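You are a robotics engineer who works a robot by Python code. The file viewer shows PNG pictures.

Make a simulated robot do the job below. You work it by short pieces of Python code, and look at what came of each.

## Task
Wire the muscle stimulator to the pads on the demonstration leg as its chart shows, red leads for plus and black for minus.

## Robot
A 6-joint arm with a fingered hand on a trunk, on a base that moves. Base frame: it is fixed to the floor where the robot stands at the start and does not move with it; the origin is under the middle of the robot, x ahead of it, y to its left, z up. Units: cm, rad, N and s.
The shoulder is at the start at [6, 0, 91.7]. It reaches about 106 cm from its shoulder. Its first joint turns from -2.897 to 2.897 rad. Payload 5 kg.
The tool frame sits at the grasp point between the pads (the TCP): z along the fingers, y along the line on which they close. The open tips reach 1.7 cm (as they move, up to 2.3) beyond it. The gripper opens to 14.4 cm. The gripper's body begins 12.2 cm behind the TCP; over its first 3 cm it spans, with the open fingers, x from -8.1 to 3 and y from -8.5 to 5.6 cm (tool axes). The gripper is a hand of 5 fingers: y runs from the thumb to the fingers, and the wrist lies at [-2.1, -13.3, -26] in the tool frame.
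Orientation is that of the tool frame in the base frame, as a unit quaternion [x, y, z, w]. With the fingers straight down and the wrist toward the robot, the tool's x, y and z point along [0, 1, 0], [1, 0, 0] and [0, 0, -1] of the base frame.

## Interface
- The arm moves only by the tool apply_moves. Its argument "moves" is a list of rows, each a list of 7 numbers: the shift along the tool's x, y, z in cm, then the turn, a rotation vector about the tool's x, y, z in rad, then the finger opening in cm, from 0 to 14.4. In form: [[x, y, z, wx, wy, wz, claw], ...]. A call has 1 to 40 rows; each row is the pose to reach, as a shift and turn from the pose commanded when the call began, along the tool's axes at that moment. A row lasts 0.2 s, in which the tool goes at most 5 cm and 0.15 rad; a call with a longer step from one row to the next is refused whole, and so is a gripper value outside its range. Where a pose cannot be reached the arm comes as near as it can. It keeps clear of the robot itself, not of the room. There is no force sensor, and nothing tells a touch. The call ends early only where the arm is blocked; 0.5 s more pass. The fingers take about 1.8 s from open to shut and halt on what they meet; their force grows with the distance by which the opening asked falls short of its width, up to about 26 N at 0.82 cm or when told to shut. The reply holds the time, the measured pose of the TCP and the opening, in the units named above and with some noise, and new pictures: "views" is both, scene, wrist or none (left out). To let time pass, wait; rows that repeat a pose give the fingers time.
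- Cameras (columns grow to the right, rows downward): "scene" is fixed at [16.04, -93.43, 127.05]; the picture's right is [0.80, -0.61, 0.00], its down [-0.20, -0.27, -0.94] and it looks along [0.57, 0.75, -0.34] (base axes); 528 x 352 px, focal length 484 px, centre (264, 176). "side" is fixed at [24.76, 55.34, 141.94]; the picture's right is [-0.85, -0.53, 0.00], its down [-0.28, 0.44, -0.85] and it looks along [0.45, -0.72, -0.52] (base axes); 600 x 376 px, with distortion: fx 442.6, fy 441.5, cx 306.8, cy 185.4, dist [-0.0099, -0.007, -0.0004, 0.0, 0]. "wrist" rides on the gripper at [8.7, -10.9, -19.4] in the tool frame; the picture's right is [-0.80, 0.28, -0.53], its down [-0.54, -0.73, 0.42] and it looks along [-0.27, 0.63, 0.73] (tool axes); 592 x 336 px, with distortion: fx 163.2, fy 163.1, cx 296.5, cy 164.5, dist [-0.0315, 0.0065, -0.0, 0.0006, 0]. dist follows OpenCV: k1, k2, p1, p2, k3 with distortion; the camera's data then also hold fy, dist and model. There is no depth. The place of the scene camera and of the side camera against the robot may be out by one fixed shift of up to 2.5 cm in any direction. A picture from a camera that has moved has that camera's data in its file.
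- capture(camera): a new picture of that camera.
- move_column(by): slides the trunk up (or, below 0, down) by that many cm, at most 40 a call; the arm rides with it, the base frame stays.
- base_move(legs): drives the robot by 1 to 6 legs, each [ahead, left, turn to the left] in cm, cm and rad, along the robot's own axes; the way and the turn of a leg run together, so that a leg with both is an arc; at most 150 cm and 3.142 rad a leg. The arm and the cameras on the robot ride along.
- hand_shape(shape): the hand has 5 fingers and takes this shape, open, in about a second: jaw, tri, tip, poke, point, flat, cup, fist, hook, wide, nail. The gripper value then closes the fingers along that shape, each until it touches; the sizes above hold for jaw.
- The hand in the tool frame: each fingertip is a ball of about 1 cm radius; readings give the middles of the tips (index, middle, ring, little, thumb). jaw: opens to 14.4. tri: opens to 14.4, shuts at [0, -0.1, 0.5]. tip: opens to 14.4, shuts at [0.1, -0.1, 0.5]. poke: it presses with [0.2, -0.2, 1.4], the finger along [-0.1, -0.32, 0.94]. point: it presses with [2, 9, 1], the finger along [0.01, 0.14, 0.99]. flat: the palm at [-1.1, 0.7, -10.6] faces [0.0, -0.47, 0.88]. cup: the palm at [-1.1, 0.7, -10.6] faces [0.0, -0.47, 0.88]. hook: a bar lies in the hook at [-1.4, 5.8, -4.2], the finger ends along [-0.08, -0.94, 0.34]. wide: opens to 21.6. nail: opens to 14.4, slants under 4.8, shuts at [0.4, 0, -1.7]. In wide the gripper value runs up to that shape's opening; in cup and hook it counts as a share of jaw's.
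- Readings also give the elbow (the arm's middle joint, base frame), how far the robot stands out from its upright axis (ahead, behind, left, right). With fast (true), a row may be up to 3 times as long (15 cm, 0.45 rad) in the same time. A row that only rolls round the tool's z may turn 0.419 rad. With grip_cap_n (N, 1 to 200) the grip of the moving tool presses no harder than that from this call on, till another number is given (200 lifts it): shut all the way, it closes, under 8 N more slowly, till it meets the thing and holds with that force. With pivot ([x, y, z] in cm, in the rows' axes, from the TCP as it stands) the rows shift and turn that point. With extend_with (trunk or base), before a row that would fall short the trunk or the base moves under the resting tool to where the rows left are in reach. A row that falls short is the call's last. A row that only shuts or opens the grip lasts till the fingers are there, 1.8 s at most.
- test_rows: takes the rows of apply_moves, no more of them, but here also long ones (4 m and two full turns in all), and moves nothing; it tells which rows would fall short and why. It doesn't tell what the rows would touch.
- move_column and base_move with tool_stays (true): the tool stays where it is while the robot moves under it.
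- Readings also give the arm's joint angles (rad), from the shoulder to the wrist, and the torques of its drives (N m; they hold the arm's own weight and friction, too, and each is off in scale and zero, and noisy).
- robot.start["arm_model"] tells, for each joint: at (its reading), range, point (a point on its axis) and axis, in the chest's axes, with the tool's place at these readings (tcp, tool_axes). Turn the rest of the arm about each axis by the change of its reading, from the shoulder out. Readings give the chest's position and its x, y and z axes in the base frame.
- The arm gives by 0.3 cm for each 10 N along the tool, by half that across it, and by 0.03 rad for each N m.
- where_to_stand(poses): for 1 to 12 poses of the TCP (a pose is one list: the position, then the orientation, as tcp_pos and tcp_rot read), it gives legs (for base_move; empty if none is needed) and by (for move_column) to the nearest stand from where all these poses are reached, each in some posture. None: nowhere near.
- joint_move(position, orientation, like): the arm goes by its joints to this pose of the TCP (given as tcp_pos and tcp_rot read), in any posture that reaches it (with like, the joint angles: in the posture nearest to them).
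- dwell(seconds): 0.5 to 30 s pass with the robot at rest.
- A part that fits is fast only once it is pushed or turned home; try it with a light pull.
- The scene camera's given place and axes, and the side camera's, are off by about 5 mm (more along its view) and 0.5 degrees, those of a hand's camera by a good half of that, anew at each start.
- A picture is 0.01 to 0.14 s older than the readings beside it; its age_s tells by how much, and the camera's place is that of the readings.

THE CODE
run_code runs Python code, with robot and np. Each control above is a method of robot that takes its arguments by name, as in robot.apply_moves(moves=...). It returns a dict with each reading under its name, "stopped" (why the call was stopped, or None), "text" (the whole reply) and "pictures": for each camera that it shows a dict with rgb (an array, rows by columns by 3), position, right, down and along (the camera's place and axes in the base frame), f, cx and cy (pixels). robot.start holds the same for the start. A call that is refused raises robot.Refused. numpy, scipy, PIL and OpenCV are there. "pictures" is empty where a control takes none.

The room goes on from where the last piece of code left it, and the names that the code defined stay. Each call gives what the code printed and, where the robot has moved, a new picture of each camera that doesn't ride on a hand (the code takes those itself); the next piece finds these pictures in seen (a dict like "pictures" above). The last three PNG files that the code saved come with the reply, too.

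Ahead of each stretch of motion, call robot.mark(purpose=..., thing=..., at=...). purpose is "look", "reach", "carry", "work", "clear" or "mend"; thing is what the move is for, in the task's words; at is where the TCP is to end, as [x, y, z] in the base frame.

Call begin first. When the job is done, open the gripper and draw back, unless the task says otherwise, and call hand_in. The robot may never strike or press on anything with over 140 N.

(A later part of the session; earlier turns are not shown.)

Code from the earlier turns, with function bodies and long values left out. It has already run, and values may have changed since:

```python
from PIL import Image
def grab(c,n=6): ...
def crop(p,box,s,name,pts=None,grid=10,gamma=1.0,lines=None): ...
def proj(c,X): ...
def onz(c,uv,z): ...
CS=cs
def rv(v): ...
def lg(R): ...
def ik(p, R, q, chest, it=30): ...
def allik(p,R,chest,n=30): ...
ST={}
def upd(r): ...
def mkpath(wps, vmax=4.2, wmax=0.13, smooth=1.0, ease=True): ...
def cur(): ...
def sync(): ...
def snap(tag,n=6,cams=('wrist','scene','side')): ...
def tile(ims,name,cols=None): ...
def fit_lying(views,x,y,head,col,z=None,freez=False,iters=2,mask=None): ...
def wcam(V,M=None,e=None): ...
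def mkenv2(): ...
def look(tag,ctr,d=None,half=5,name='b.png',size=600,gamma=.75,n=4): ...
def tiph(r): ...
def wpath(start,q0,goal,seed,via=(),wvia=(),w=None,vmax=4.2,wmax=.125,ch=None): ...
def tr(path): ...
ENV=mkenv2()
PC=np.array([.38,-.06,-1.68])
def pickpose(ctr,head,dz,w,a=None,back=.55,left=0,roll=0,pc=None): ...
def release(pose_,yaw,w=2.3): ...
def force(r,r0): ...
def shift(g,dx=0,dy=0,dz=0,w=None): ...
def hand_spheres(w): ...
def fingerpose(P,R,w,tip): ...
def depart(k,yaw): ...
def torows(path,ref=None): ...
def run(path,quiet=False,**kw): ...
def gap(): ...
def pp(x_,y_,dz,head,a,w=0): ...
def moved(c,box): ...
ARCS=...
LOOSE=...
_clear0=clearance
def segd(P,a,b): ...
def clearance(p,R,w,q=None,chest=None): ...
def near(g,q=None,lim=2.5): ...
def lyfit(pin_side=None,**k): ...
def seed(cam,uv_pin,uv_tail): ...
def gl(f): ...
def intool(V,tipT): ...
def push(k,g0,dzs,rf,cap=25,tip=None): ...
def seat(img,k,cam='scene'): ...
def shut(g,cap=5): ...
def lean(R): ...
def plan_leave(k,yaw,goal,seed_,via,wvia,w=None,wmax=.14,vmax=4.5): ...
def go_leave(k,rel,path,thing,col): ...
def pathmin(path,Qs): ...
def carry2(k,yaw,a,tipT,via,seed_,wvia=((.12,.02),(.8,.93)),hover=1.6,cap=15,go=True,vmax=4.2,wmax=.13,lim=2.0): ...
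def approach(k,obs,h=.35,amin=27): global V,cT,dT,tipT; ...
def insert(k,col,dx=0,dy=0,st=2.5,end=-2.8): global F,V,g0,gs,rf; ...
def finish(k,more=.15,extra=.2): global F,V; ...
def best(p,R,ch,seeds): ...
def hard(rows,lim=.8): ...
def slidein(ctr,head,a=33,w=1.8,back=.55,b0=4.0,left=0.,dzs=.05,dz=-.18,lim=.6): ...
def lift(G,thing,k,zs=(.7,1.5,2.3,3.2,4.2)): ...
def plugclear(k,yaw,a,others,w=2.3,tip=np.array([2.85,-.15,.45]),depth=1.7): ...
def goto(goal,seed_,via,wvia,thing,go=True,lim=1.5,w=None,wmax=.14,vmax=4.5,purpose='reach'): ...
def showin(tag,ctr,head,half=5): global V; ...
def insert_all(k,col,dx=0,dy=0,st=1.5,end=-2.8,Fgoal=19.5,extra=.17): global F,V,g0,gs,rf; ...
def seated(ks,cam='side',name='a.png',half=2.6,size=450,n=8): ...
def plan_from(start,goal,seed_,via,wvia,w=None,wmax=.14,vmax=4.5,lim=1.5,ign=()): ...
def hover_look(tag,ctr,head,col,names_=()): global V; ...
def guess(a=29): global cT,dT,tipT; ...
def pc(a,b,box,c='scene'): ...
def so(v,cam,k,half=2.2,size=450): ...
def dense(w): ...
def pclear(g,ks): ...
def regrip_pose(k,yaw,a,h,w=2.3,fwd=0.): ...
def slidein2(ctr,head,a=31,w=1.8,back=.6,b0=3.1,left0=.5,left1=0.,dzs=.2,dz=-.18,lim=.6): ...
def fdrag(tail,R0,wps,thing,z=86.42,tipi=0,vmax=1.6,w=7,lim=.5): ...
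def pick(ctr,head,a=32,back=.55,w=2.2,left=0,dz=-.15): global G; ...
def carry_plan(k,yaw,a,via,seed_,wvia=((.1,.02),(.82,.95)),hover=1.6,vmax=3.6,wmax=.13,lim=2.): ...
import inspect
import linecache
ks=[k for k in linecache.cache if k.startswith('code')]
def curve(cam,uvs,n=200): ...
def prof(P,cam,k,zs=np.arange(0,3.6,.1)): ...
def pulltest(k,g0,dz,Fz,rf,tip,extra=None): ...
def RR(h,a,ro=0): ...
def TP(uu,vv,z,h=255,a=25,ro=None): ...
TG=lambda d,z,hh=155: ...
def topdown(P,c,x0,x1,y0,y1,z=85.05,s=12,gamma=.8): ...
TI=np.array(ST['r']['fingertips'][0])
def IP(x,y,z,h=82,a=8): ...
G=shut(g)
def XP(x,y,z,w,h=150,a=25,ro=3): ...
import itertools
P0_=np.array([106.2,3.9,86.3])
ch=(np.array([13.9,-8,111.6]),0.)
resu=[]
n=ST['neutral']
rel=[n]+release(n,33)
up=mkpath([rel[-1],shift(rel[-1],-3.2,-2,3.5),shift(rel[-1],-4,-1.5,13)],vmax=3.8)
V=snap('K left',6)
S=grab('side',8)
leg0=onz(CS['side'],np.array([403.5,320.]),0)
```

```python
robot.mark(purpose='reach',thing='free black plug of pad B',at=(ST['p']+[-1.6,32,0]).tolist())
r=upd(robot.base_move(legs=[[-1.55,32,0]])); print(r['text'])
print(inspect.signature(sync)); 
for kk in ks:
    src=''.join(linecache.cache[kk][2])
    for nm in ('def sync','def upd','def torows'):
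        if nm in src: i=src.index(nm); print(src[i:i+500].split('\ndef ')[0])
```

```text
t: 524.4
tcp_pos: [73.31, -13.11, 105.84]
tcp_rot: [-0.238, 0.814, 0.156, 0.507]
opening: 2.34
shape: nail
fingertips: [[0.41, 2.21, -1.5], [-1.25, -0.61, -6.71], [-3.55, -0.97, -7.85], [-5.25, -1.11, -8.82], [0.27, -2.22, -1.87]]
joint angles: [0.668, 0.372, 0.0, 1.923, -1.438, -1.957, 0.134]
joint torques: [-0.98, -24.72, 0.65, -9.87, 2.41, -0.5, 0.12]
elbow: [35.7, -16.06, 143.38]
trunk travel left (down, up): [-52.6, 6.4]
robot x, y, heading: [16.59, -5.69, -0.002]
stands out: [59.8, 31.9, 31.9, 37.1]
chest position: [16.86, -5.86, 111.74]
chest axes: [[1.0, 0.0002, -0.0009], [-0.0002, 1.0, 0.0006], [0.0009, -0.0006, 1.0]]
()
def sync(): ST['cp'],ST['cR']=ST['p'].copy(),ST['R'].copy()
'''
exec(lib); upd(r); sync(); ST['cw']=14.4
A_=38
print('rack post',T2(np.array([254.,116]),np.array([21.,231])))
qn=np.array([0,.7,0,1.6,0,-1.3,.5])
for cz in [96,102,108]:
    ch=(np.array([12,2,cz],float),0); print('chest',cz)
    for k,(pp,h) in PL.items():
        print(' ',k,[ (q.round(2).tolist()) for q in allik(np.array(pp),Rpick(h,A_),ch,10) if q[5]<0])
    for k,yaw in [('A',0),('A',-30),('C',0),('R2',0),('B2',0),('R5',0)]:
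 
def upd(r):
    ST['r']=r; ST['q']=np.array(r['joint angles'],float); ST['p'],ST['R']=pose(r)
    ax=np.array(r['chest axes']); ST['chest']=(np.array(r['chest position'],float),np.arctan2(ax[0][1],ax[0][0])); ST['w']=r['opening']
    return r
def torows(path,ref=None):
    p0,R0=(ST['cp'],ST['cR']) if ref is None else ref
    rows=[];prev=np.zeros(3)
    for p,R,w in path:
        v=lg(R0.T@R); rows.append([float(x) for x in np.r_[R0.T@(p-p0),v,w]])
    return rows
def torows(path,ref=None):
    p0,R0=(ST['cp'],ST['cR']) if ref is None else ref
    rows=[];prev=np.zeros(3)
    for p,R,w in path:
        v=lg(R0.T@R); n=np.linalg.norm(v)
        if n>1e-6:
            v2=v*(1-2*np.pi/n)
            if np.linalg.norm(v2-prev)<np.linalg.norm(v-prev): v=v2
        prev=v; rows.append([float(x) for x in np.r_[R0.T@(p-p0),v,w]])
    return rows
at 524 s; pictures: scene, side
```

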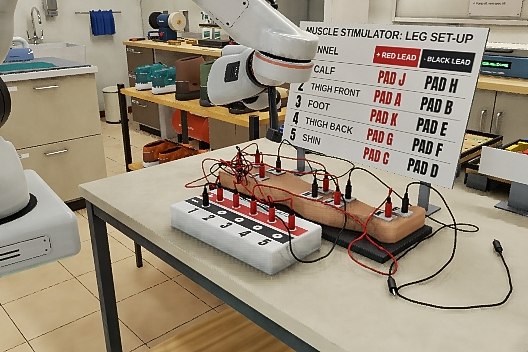

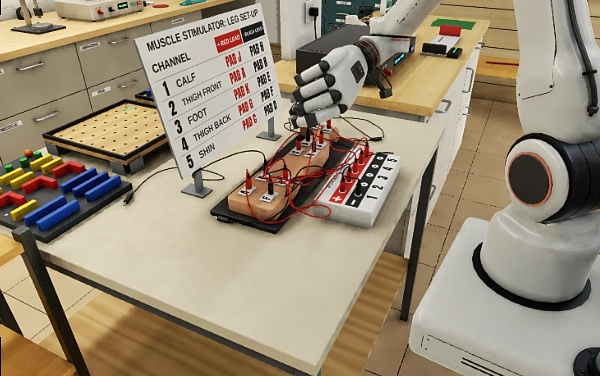

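```python
ST['cp']=ST['p']-np.array([-.12,-.18,.08]); ST['cR']=rv([0,0,-.005])@ST['cR']; print(lg(ST['cR']@ST['R'].T))
V=snap('left stand',6); Image.fromarray(np.clip(V['wrist']['img'],0,255).astype(np.uint8)).resize((1776,1008),Image.BICUBIC).save('a.png')
ARCS['K']=[(80.05,-43.3,94),(79.5,-42,96),(75,-40,92),(71,-44,88)]
ARCS['tangle']=[(63,-8,92),(67,-5,92),(71,-8,96),(68,-12,98),(74,-8,95)]
ARCS['B']=[(79.45,-13.24,94),(80.5,-12.2,96.3),(85,-8,95),(91.5,-3,91),(94,-2.5,89)]
ch=ST['chest']; P0_=np.array([105.9,4.3,86.4]); resu=[]
for hh,a,ro in itertools.product((0,10,20,30,45,60,80,100),(-30,-15,0,12,22),(3,10,18)):
    g_=fingerpose(P0_,RR(hh,a,ro),7,TI)
    cl=_clear0(*g_,None,ch)
    if cl['chart'][0]<1.8 or cl['blocks'][0]<.3 or cl['blue'][0]<1: continue
    for s_ in ([-.3,1,0,1,-1,1,1.6],[-.3,1,0,1,-1.3,-.8,1.9]):
        q,e_=ik(g_[0],g_[1],np.array(s_),ch,40)
        if e_<.05 and abs(q[4])<2.8 and abs(q[6])<2.95 and q[3]>.6:
            cl=_clear0(*g_,q,ch)
            resu.append((round(float(cl['chart'][0]),1),cl['chart'][1],round(float(cl['blue'][0]),1),hh,a,ro,tuple(q[[3,4,5,6]].round(1))))
for x in sorted(set(resu),key=lambda x:-x[0])[:30]: print(x[:6],[float(t) for t in x[6]])
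```

```text
[ 0.003 -0.001 -0.006]
(6.3, 22, 2.0, 80, -30, 3) [0.9, -1.2, 1.2, 0.4]
(4.6, 22, 2.0, 60, -15, 3) [0.7, -1.0, 1.3, 0.6]
(4.0, 7, 1.9, 100, -30, 18) [0.7, -0.9, 1.2, -0.2]
(3.7, 8, 2.2, 100, -30, 10) [1.0, -0.9, 0.9, 0.1]
(3.6, 21, 1.9, 0, 22, 10) [0.6, -1.0, 1.4, 1.8]
(3.5, 24, 2.4, 100, -30, 3) [1.2, -1.1, 0.7, 0.4]
(3.1, 24, 1.9, 80, -15, 10) [0.8, -0.8, 1.1, 0.2]
(2.9, 21, 2.8, 10, 22, 3) [0.9, -1.1, 1.2, 1.9]
(2.9, 21, 2.8, 10, 22, 3) [0.9, 2.7, -1.2, -0.6]
(2.8, 21, 2.0, 0, 22, 18) [0.8, -0.8, 1.3, 1.9]
(2.8, 24, 2.2, 80, -15, 3) [1.1, -0.9, 0.9, 0.5]
(2.8, 22, 2.8, 20, 12, 3) [0.7, -1.0, 1.3, 1.5]
(2.7, 22, 2.3, 45, 0, 10) [0.7, -0.8, 1.3, 0.8]
(2.4, 21, 2.8, 10, 22, 10) [0.9, -1.0, 1.2, 1.8]
(2.2, 22, 2.4, 45, 0, 3) [0.9, -0.9, 1.2, 1.0]
(1.8, 22, 2.8, 20, 22, 3) [1.1, 2.6, -1.0, -0.7]
(1.8, 22, 2.8, 20, 12, 10) [0.7, -0.9, 1.3, 1.4]
(1.8, 22, 2.8, 20, 22, 3) [1.1, -1.1, 1.0, 1.9]
at 524 s; pictures: a.png
```

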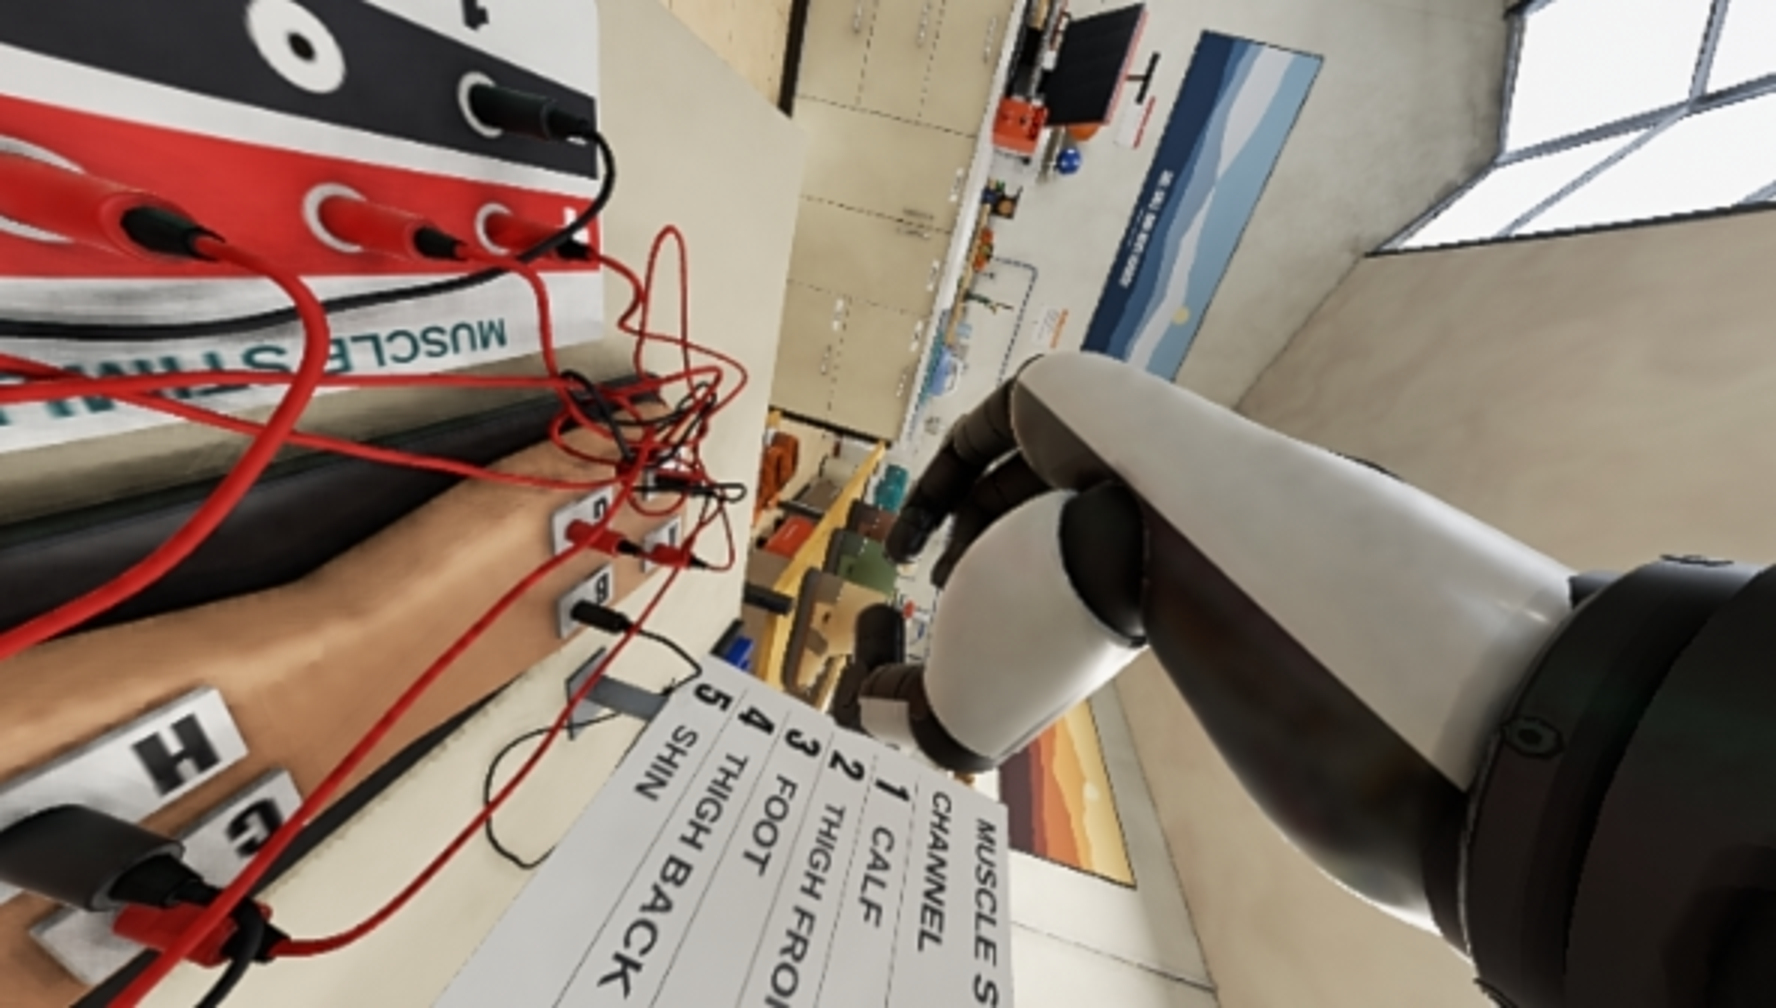

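```python
Rd=RR(10,22,3); goal=fingerpose([104.6,6.2,90.2],Rd,7,TI)
cands=[]
for w1,w2 in ((.05,.7),(.05,.62),(.08,.75),(.03,.55)):
  for wm in (.14,.13):
    path,Qs=wpath(cur(),ST['q'],goal,np.array([-.3,1,0,.9,-1.1,1.2,1.9]),via=[(.25,(76,-2,107)),(.5,(85,10,105)),(.72,(96,13,99)),(.88,(102,11.8,94))],wvia=((w1,.02),(w2,.97)),w=[(.3,2.3),(.7,7)],wmax=wm,vmax=4.5)
    m=pathmin(path,Qs); ok=tr(path); print(w1,w2,wm,len(path),ok,{k:round(v_,1) for k,v_ in m.items() if v_<3.5},Qs[:,3].max().round(2))
    if ok: cands.append((path,Qs,m))
```

```text
every row is in reach
0.05 0.7 0.14 29 True {'KB2': np.float64(3.1)} 2.29
every row is in reach
0.05 0.7 0.13 31 True {'KB2': np.float64(3.1)} 2.29
every row is in reach
0.05 0.62 0.14 30 True {'KB2': np.float64(3.1)} 2.31
every row is in reach
0.05 0.62 0.13 32 True {'KB2': np.float64(3.1)} 2.31
every row is in reach
0.08 0.75 0.14 29 True {'chart': np.float64(3.2), 'KB2': np.float64(3.1)} 2.25
every row is in reach
0.08 0.75 0.13 31 True {'chart': np.float64(3.2), 'KB2': np.float64(3.1)} 2.25
every row is in reach
0.03 0.55 0.14 31 True {'KB2': np.float64(3.1)} 2.35
every row is in reach
0.03 0.55 0.13 33 True {'KB2': np.float64(3.1)} 2.35
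at 524 s; pictures: scene, side
```

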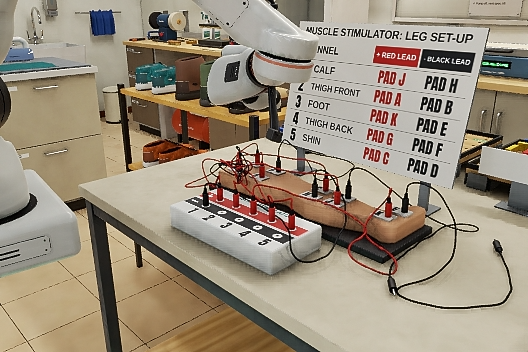

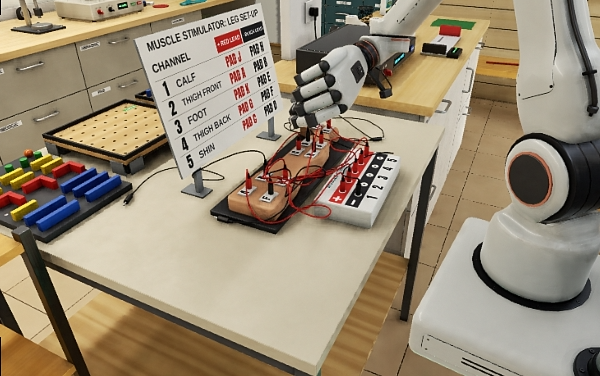

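```python
path=cands[2][0]
robot.mark(purpose='reach',thing='free black plug of pad B',at=goal[0].tolist())
r=run(path,grip_cap_n=12); ctr,head=LOOSE['KB2']
hover_look('KB2 hover',ctr,head,'k')
cw=wcam(V); b=ENV['chart']; ed=[b[0]+b[2]@np.array([0,b[1][1],z_]) for z_ in np.linspace(-b[1][2],b[1][2],8)]
crop(V['wrist'],(100,0,592,336),3,'a.png',gamma=.9,grid=50,pts=proj(cw,np.array(ed)))
```

```text
t 530.9 tcp [103.37, 10.74, 90.79] err [-0.33  0.11 -0.07] open 7.07 q [-0.37, 1.03, 0.0, 0.93, -1.12, 1.28, 1.88] tau2 -42.0 tips [0.02, 4.44, 0.42] [0.03, -4.67, 0.24]
wrist fit (array([104.524,   6.371,  85.509]), np.float64(117.97943433868953), np.float64(0.105014338276485))
at 531 s; pictures: scene, side, b.png, a.png
```

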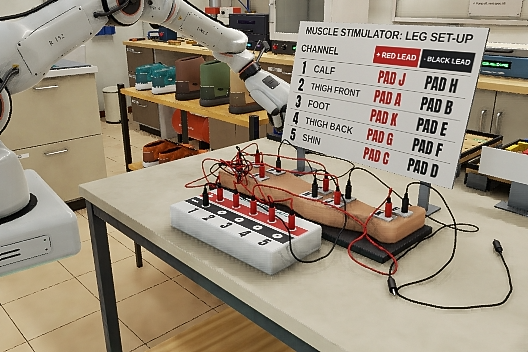

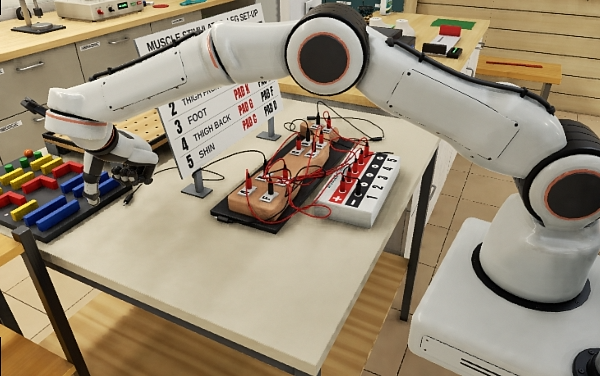

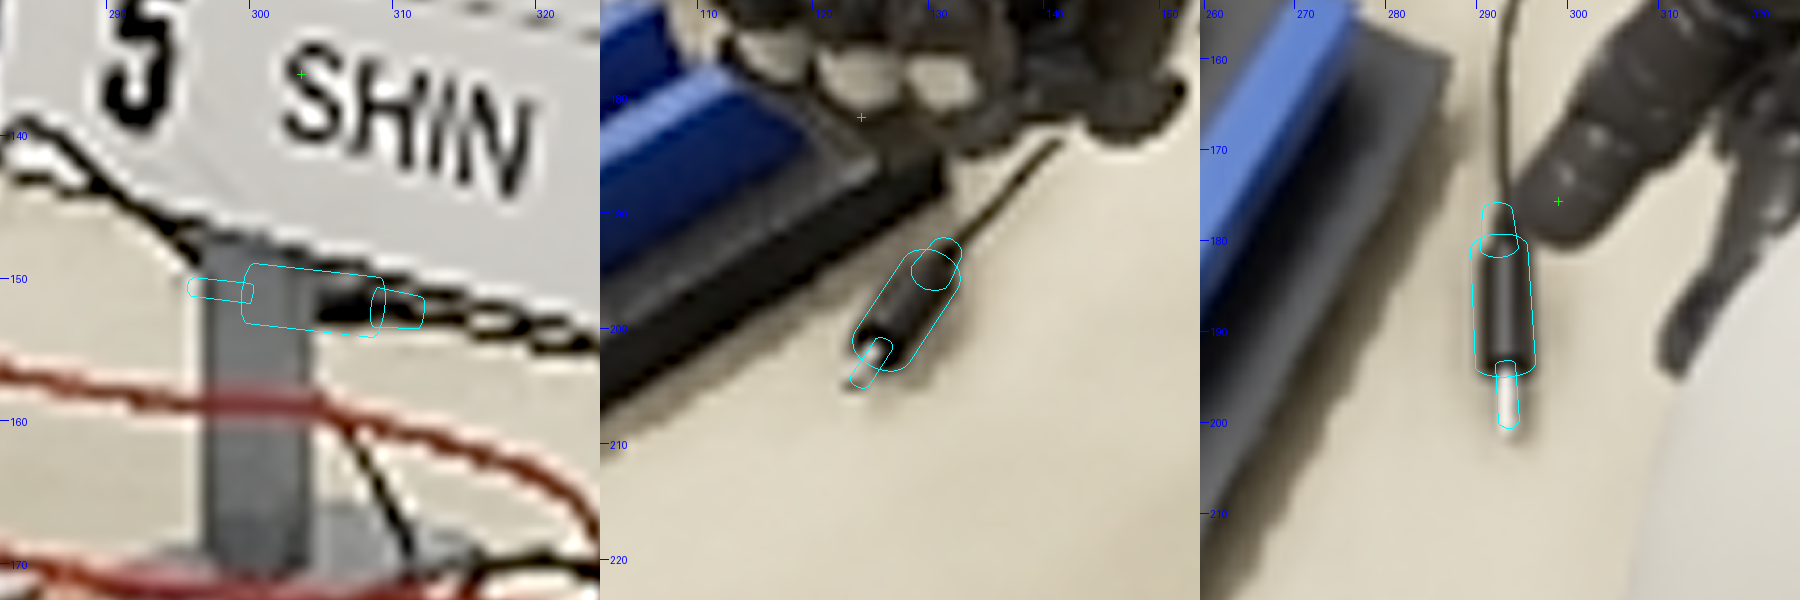

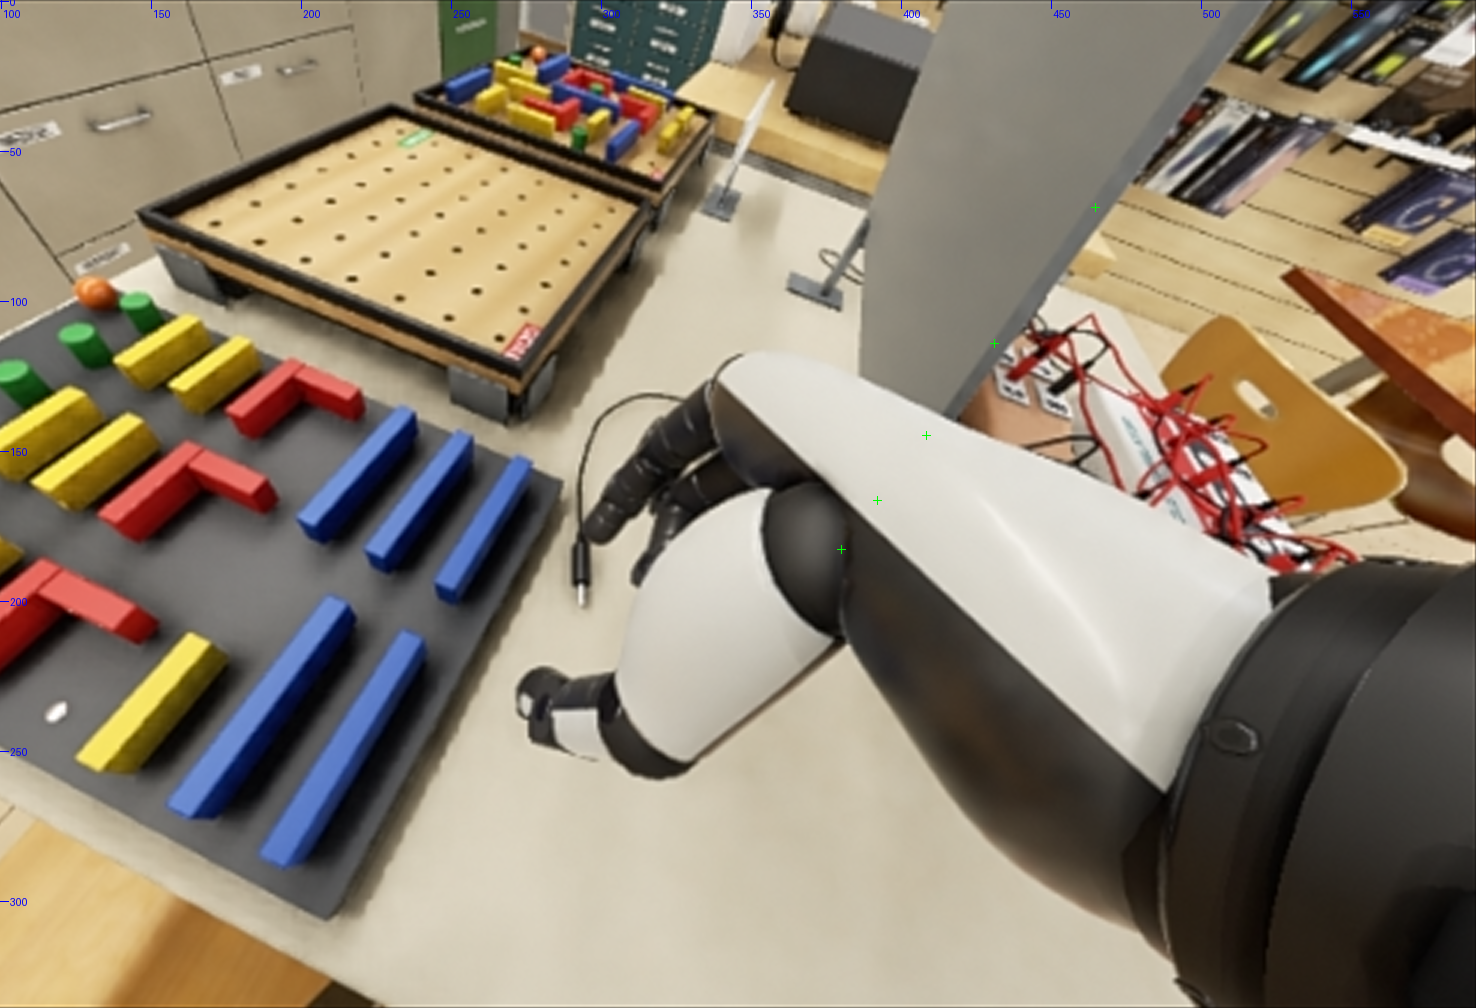

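```python
TI=np.array(ST['r']['fingertips'][0]); off=(ST['p']-ST['cp'])*.8; off[2]=0
def IP(x,y,z,h=10,a=22): return fingerpose(np.array([x,y,z])-off,RR(h,a,3),7,TI)
down=[IP(105.5,4.9,88.9),IP(106.2,3.9,87.6),IP(106.3,3.7,86.9)]
print([near(g_,ST['q'],3) for g_ in down+[IP(106.3,3.7,86)]])
robot.mark(purpose='work',thing='black plug of pad B drawn into the open',at=IP(88,13,86.1)[0].tolist())
r=run(down); rf=r
for z in (86.25,86.0,85.85,85.72):
    r=run([IP(106.3,3.7,z)],quiet=True); F=force(r,rf); print(z,tiph(r),F.round(1),r['fingertips'][0])
    if F[2]>2.2 or tiph(r)[0]-z>.3: break
zc=z; showin('KB2 pin',ctr,head,half=6)
```

```text
[{'chart': (2.9, 21), 'blocks': (2.3, 0), 'blue': (3.0, 0), 'KB2': (1.8, 0)}, {'chart': (2.7, 21), 'blocks': (0.9, 0), 'blue': (2.4, 0), 'KB2': (1.2, 0)}, {'chart': (2.7, 21), 'blocks': (0.5, 0), 'blue': (2.3, 0), 'KB2': (0.9, 0)}, {'chart': (2.9, 21), 'blocks': (0.4, 0), 'blue': (2.3, 0), 'KB2': (0.6, 0)}]
t 532.0 tcp [105.34, 7.96, 87.42] err [-0.28  0.03 -0.09] open 7.07 q [-0.33, 1.11, 0.0, 0.86, -1.11, 1.24, 1.87] tau2 -42.6 tips [0.02, 4.44, 0.42] [0.03, -4.67, 0.24]
86.25 [86.335 86.868] [-0.3 -0.2  1.1] [-0.02, 4.52, 0.33]
86.0 [86.276 86.787] [-0.  -0.   4.4] [-0.02, 4.52, 0.33]
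at 533 s; pictures: scene, side, b.png
```

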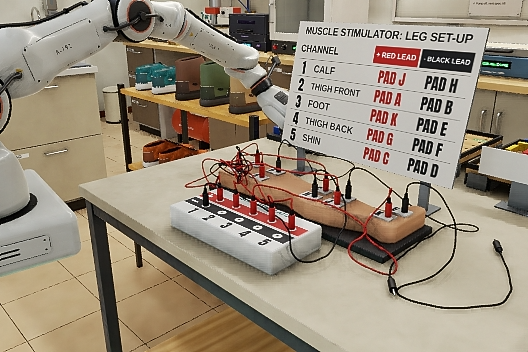

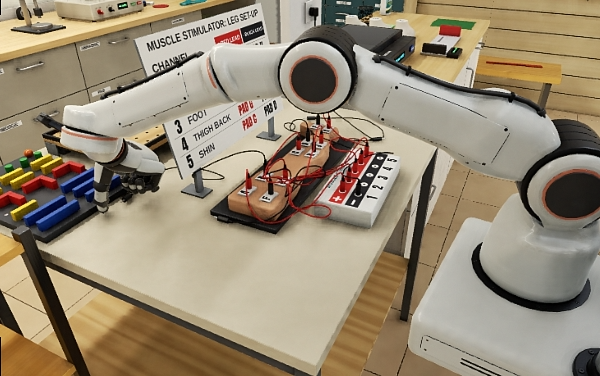

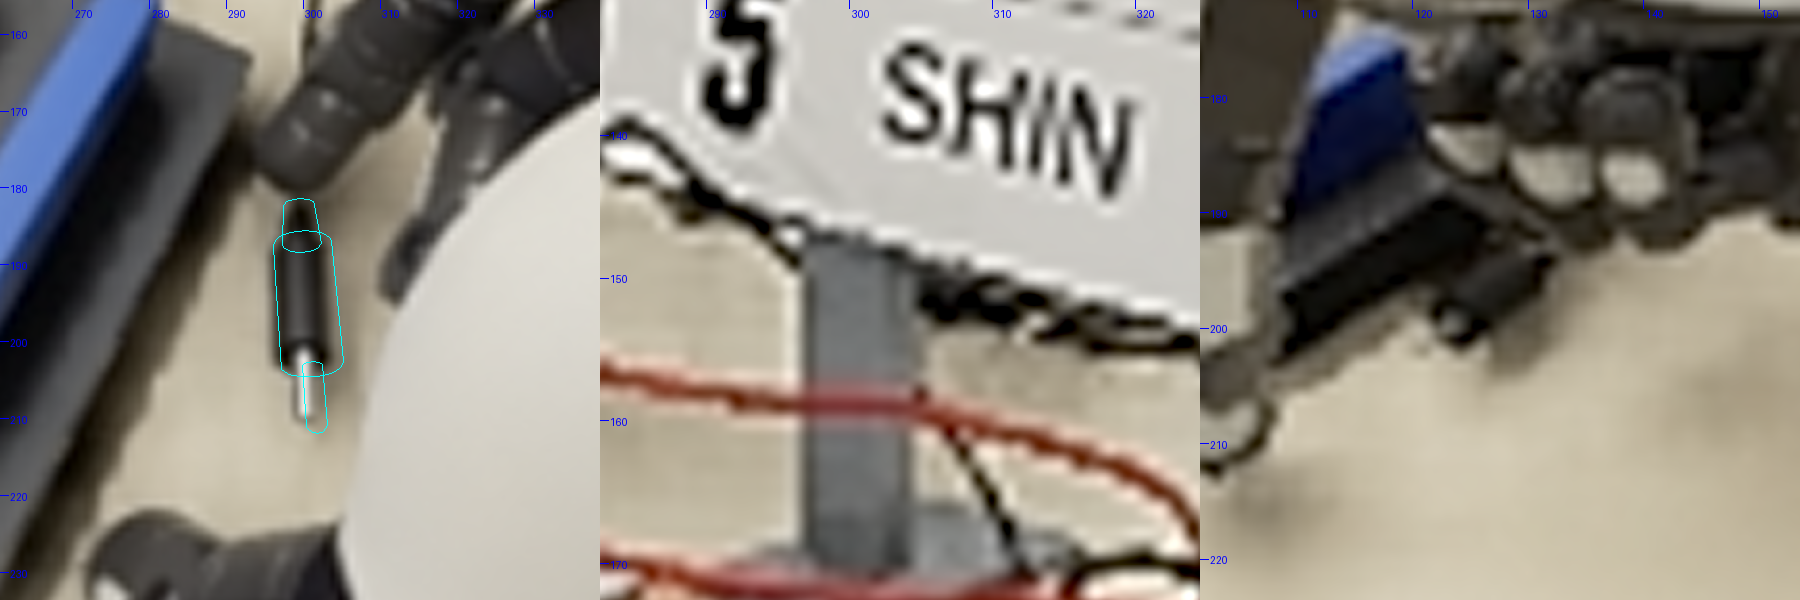

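```python
z=86.0
way=mkpath([cur(),IP(104.3,7.2,z),IP(99,11,z),IP(91,13.5,z,16)],vmax=1.7)
q=ST['q']; m={}
for g_ in way:
    q,e_=ik(g_[0],g_[1],q,ST['chest'],20)
    for k,v_ in clearance(*shift(g_,-.25,0,.2),q,ST['chest']).items(): m[k]=min(m.get(k,99),v_[0])
print({k:round(v_,1) for k,v_ in m.items() if v_<4},q.round(2))
if m['chart']>2 and m['rack']>1.5 and tr(way):
    r=run(way); print(tiph(r)); V=snap('KB2 drag1',4); cw=wcam(V)
    tile([topdown(V['wrist'],cw,72,112,-18,26,s=16),topdown(V['side'],CS['side'],72,112,-18,26,s=16)],'b.png')
```

```text
{'table': np.float64(0.0), 'chart': np.float64(2.7), 'blocks': np.float64(0.8), 'blue': np.float64(2.7), 'KB2': np.float64(-1.0)} [-0.54  0.78  0.    1.5  -1.19  1.07  2.27]
every row is in reach
t 536.5 tcp [89.69, 17.69, 86.78] err [-0.19  0.08  0.17] open 7.08 q [-0.55, 0.77, 0.0, 1.51, -1.21, 1.08, 2.28] tau2 -30.5 tips [0.0, 4.52, 0.39] [-0.02, -4.59, 0.27]
[86.26  86.684]
at 536 s; pictures: scene, side, b.png
```

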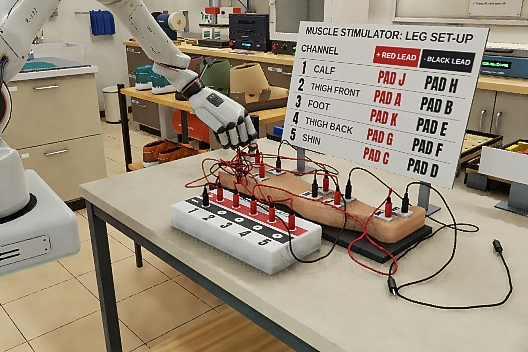

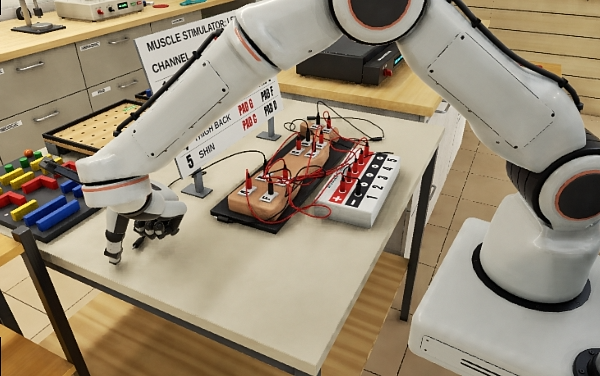

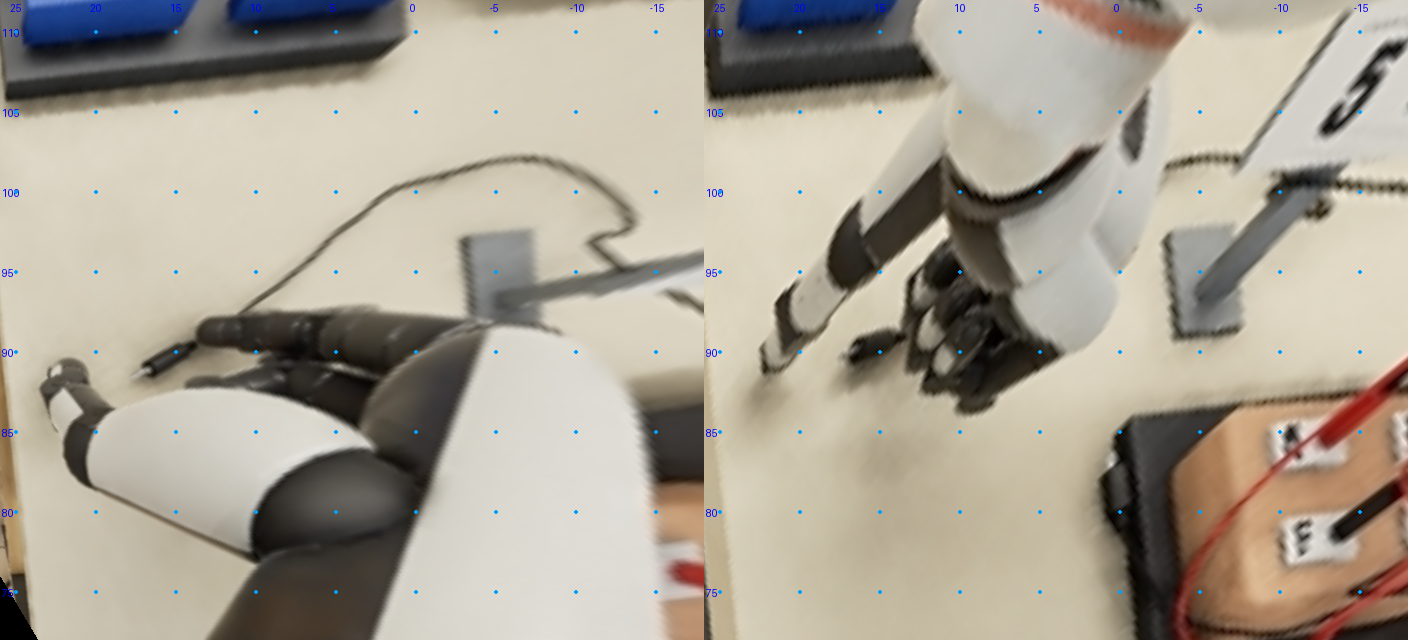

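```python
way=mkpath([cur(),IP(82,13.3,z,25)],vmax=1.9); up=[shift(way[-1],dz=.7),shift(way[-1],dz=2.0),shift(way[-1],dz=3.5)]
if hard(way+up,1) and tr(way+up):
    r=run(way+up); V=snap('KB2 drag2',6); cw=wcam(V)
    tile([topdown(V['wrist'],cw,65,105,-18,26,s=16),topdown(V['side'],CS['side'],65,105,-18,26,s=16)],'b.png')
```

```text
every row is in reach
t 539.8 tcp [79.98, 16.95, 90.03] err [-0.26 -0.19 -0.08] open 7.09 q [-0.6, 0.47, 0.0, 1.92, -1.26, 0.92, 2.38] tau2 -29.2 tips [0.0, 4.52, 0.39] [-0.02, -4.59, 0.27]
at 540 s; pictures: scene, side, b.png
```

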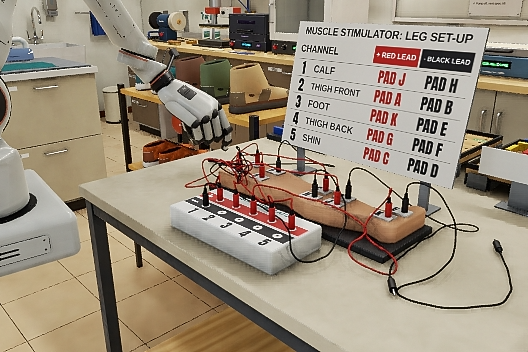

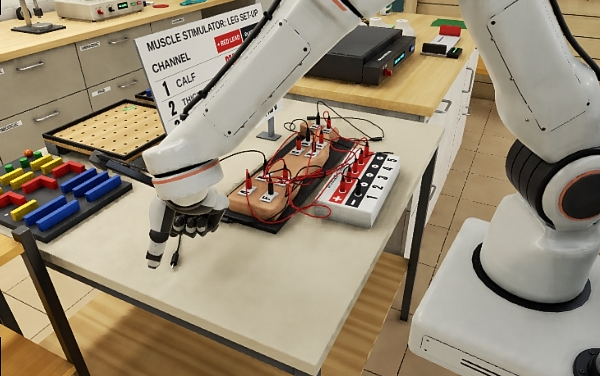

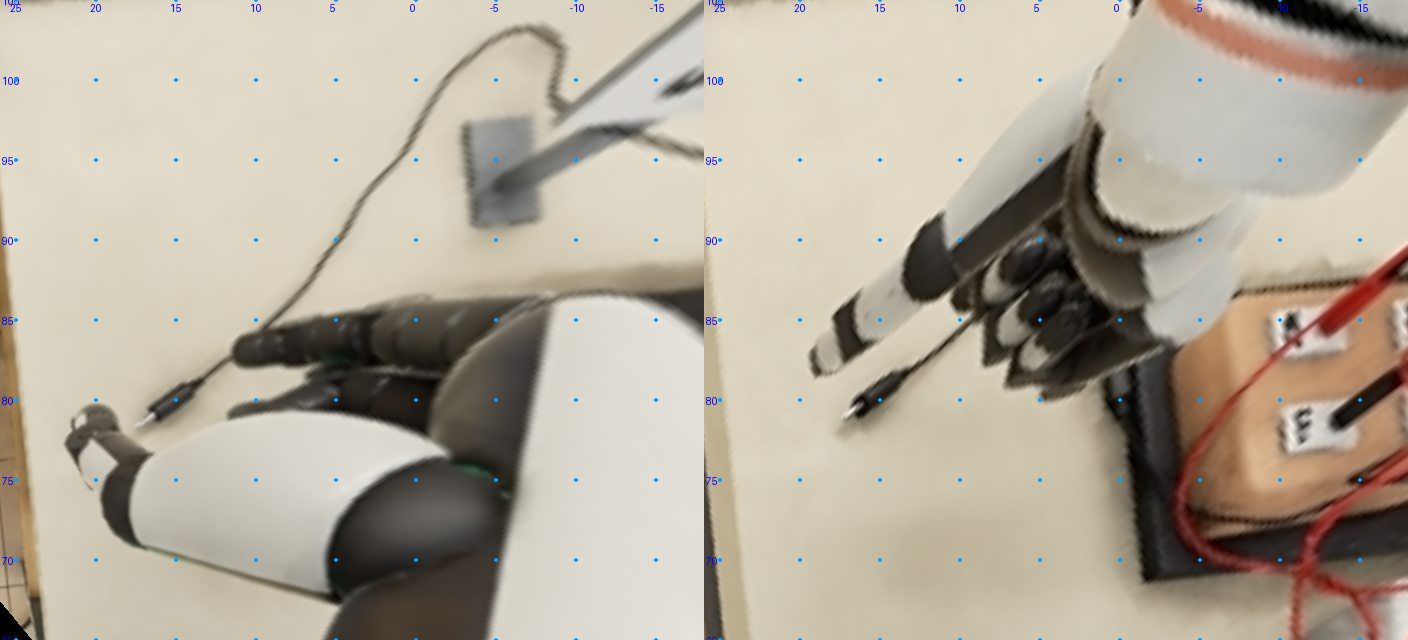

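```python
o=fit_lying([(V['side'],CS['side']),(V['wrist'],cw)],79.7,15.6,129,'k',iters=3); print(o); ctr,head=o[0],o[1]; LOOSE['KB2']=(ctr,head)
goal=pickpose(ctr,head,2.4,2.2,a=31); qs=allik(goal[0],goal[1],ST['chest'],12); print(np.round(qs,2)); sd=[q for q in qs if q[5]<0][0]
print(near(shift(goal,dz=-2.55),sd,5))
ok=False
for w1,w2,wm in ((.08,.9,.14),(.08,.9,.125),(.12,.85,.135),(.05,.93,.13)):
    path,Qs=wpath(cur(),ST['q'],goal,sd,via=[(.3,(79.5,17,94.5)),(.7,(79.5,16,94))],wvia=((w1,.02),(w2,.97)),w=[(.2,7),(.7,2.2)],wmax=wm,vmax=4.5)
    m=pathmin(path,Qs); ok=tr(path); print(len(path),ok,{k:round(v_,1) for k,v_ in m.items() if v_<3.5})
    if ok: break
if ok and min(v_ for k,v_ in m.items() if k in ENV or k.startswith('plug'))>1.5:
    robot.mark(purpose='reach',thing='free black plug of pad B',at=goal[0].tolist())
    r=run(path,grip_cap_n=12); hover_look('KB2 hover2',ctr,head,'k')
```

```text
(array([79.778, 15.557, 85.509]), np.float64(126.95107240422102), np.float64(0.19031578733626062))
[[-0.02  0.69  0.    1.73 -1.69 -0.97  2.05]
 [-0.02  0.69  0.    1.73  0.94  0.97 -1.61]]
{'leg': (4.1, 24), 'chart': (5.0, 22), 'plugA': (4.3, 25), 'arcA': (2.4, 25), 'arcG': (4.6, 26), 'KB2': (0.6, 6)}
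every row is in reach
15 True {'table': np.float64(2.5), 'KB2': np.float64(2.2)}
t 543.8 tcp [79.64, 15.45, 87.1] err [-0.19 -0.13  0.03] open 2.2 q [-0.02, 0.69, 0.0, 1.73, -1.7, -0.97, 2.06] tau2 -33.1 tips [0.43, 2.11, -1.61] [0.33, -2.2, -1.81]
wrist fit (array([80.104, 15.295, 85.509]), np.float64(124.62239387720254), np.float64(0.21943396392344128))
at 544 s; pictures: scene, side, b.png
```

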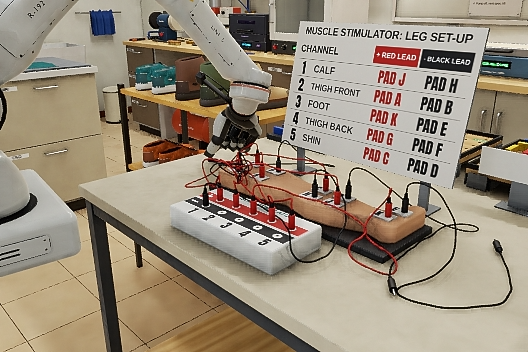

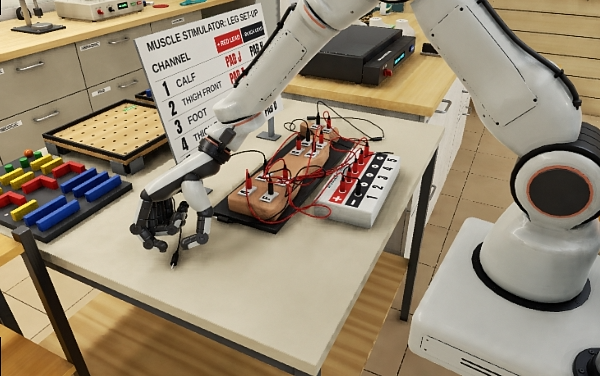

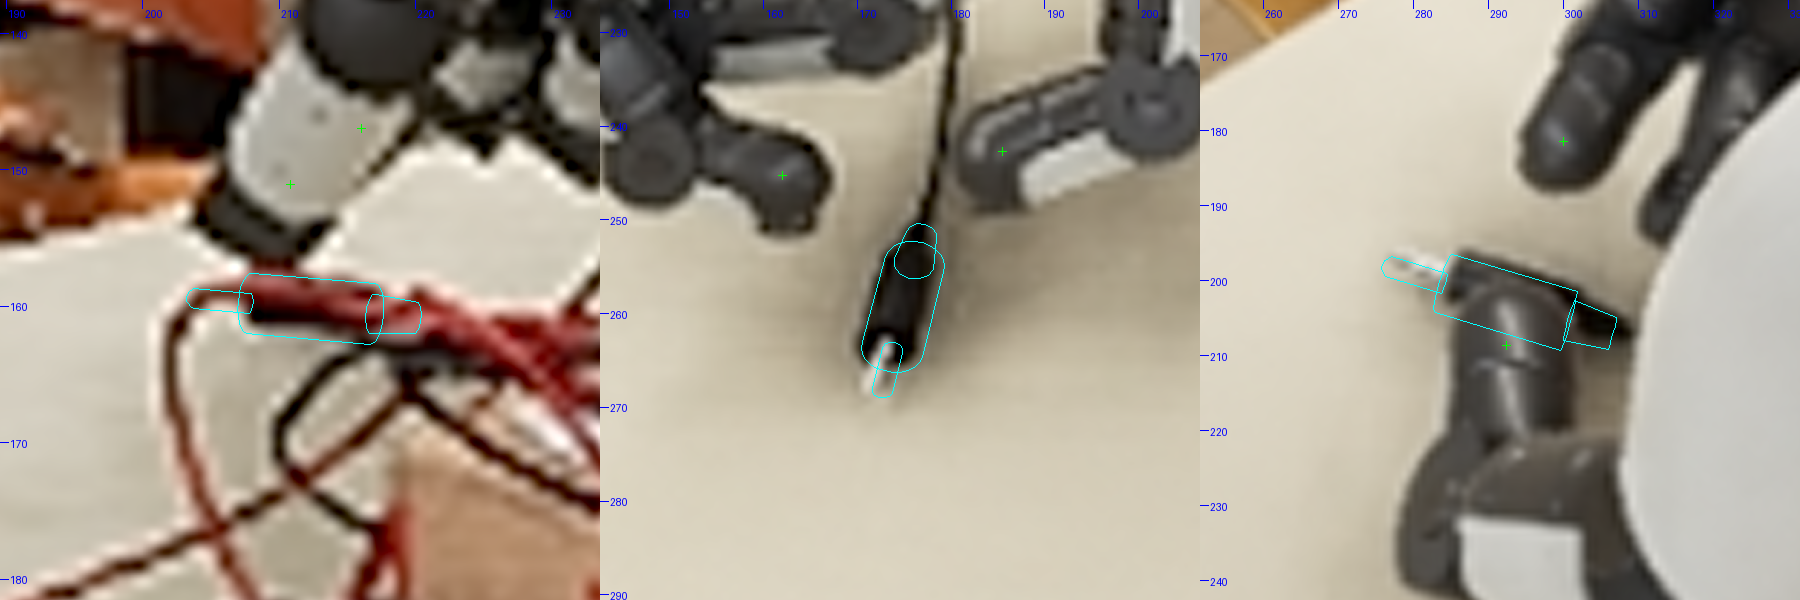

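```python
ctr=np.array([79.85,15.6,85.5]); head=126
robot.mark(purpose='reach',thing='free black plug of pad B',at=pickpose(ctr,head,-.15,2.2,a=31)[0].tolist())
ok=pick(ctr,head,a=31,back=.65,dz=-.17); print(ok)
if not ok and 2.95<gap()<3.4: r=run([G,G],quiet=True,grip_cap_n=9); ok=2.45<gap()<3.0; print(gap())
if ok: lift(G,'black plug to socket 2 minus','B2')
V=look('KB2 lifted',ST['p']+ST['R']@PC,half=9)
```

```text
down [86.129 86.257] F [1.5 0.1 1.4]
shut [86.093 86.241] F [0.8 0.  1.2] gap 3.10 [ 0.47  1.37 -1.59] [ 0.46 -1.73 -1.76] 1.03
more 2.7199999999999998
True
t 548.6 tcp [79.95, 15.56, 88.55] err [-0.11 -0.05 -0.15] open 0.31 q [-0.02, 0.65, 0.0, 1.74, -1.71, -0.97, 2.09] tau2 -32.2 tips [0.54, 1.09, -1.54] [0.31, -1.5, -1.83]
gap 2.59
at 549 s; pictures: scene, side, b.png
```

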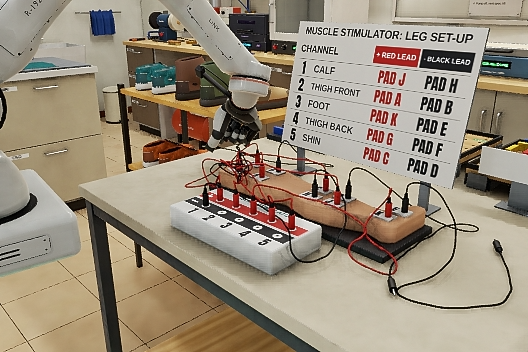

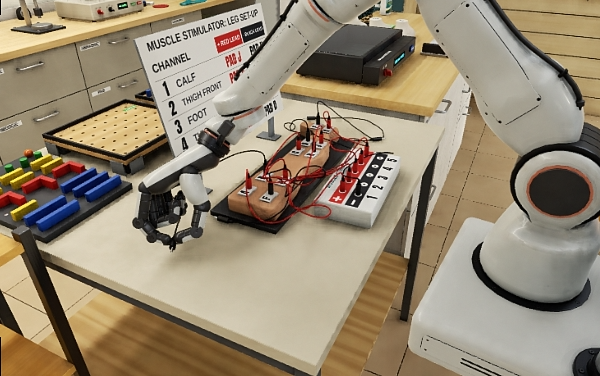

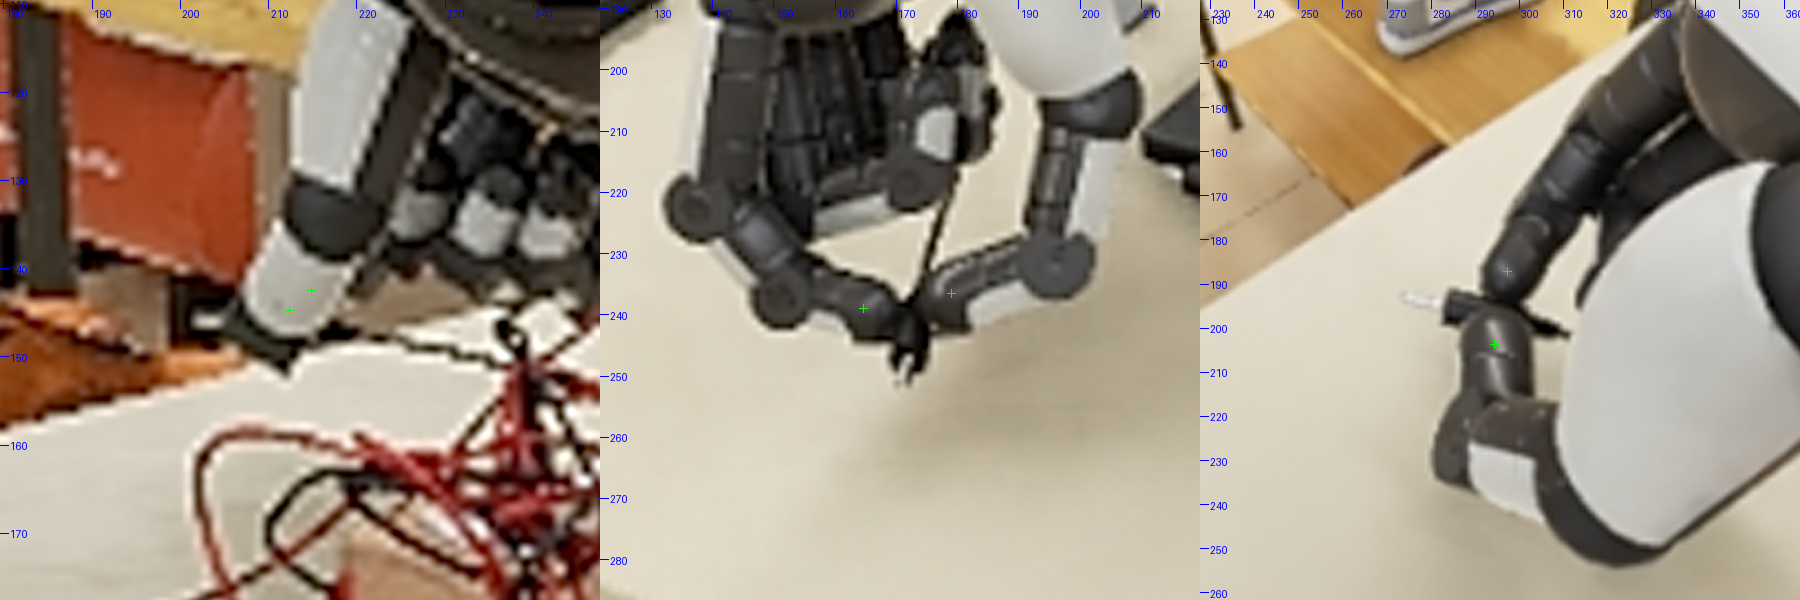

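```python
LOOSE.pop('KB2'); guess(26); sv={k:ARCS.pop(k) for k in ('B1','R1','R2')}
path=carry_plan('B2',33,27,[(.14,(76,15,96)),(.36,(66,11,104)),(.62,(62,-5,107)),(.88,(58.5,-21.5,99.5))],[0.95,0.7,0,2.0,-1.67,-1.94,-0.2],wvia=((.1,.02),(.85,.97)),lim=1.3)
ARCS.update(sv)
if path:
    n_=next(i for i,g_ in enumerate(path) if g_[0][1]<5); print(n_,path[n_-1][0]); r=run(path[:n_],grip_cap_n=18); print(gap())
    V=snap('KB2 mid',4); crop(V['side'],(130,70,410,275),5,'a.png',gamma=.85,grid=20); crop(V['scene'],(130,70,380,240),5,'b.png',gamma=.85,grid=20)
```

```text
rows 22 margin [1.86 1.39 0.29 1.14 0.92 0.94] q6 [-0.97 -1.94] qend [ 1.    0.54  0.    2.03 -1.72 -1.94 -0.22]
  near: {'stim': (3.68, 0, 21), 'plugB1': (2.55, 0, 21), 'plugR2': (2.67, 6, 21), 'plugR3': (2.54, 8, 21), 'arcR4': (3.62, 8, 21), 'arcR3': (2.73, 8, 21)}
at depth {'stim': (0.5, 0), 'plugB1': (1.5, 0), 'plugR2': (2.4, 6), 'plugR3': (1.6, 8), 'arcR3': (2.1, 8)}
every row is in reach
11 [ 65.642   6.559 103.453]
t 551.9 tcp [65.57, 6.36, 103.44] err [-0.07 -0.2  -0.01] open 0.2 q [0.18, 0.03, 0.0, 2.19, -1.71, -1.41, 1.05] tau2 -18.9 tips [0.54, 1.09, -1.54] [0.36, -1.5, -1.71]
2.59
at 552 s; pictures: scene, side, a.png, b.png
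```

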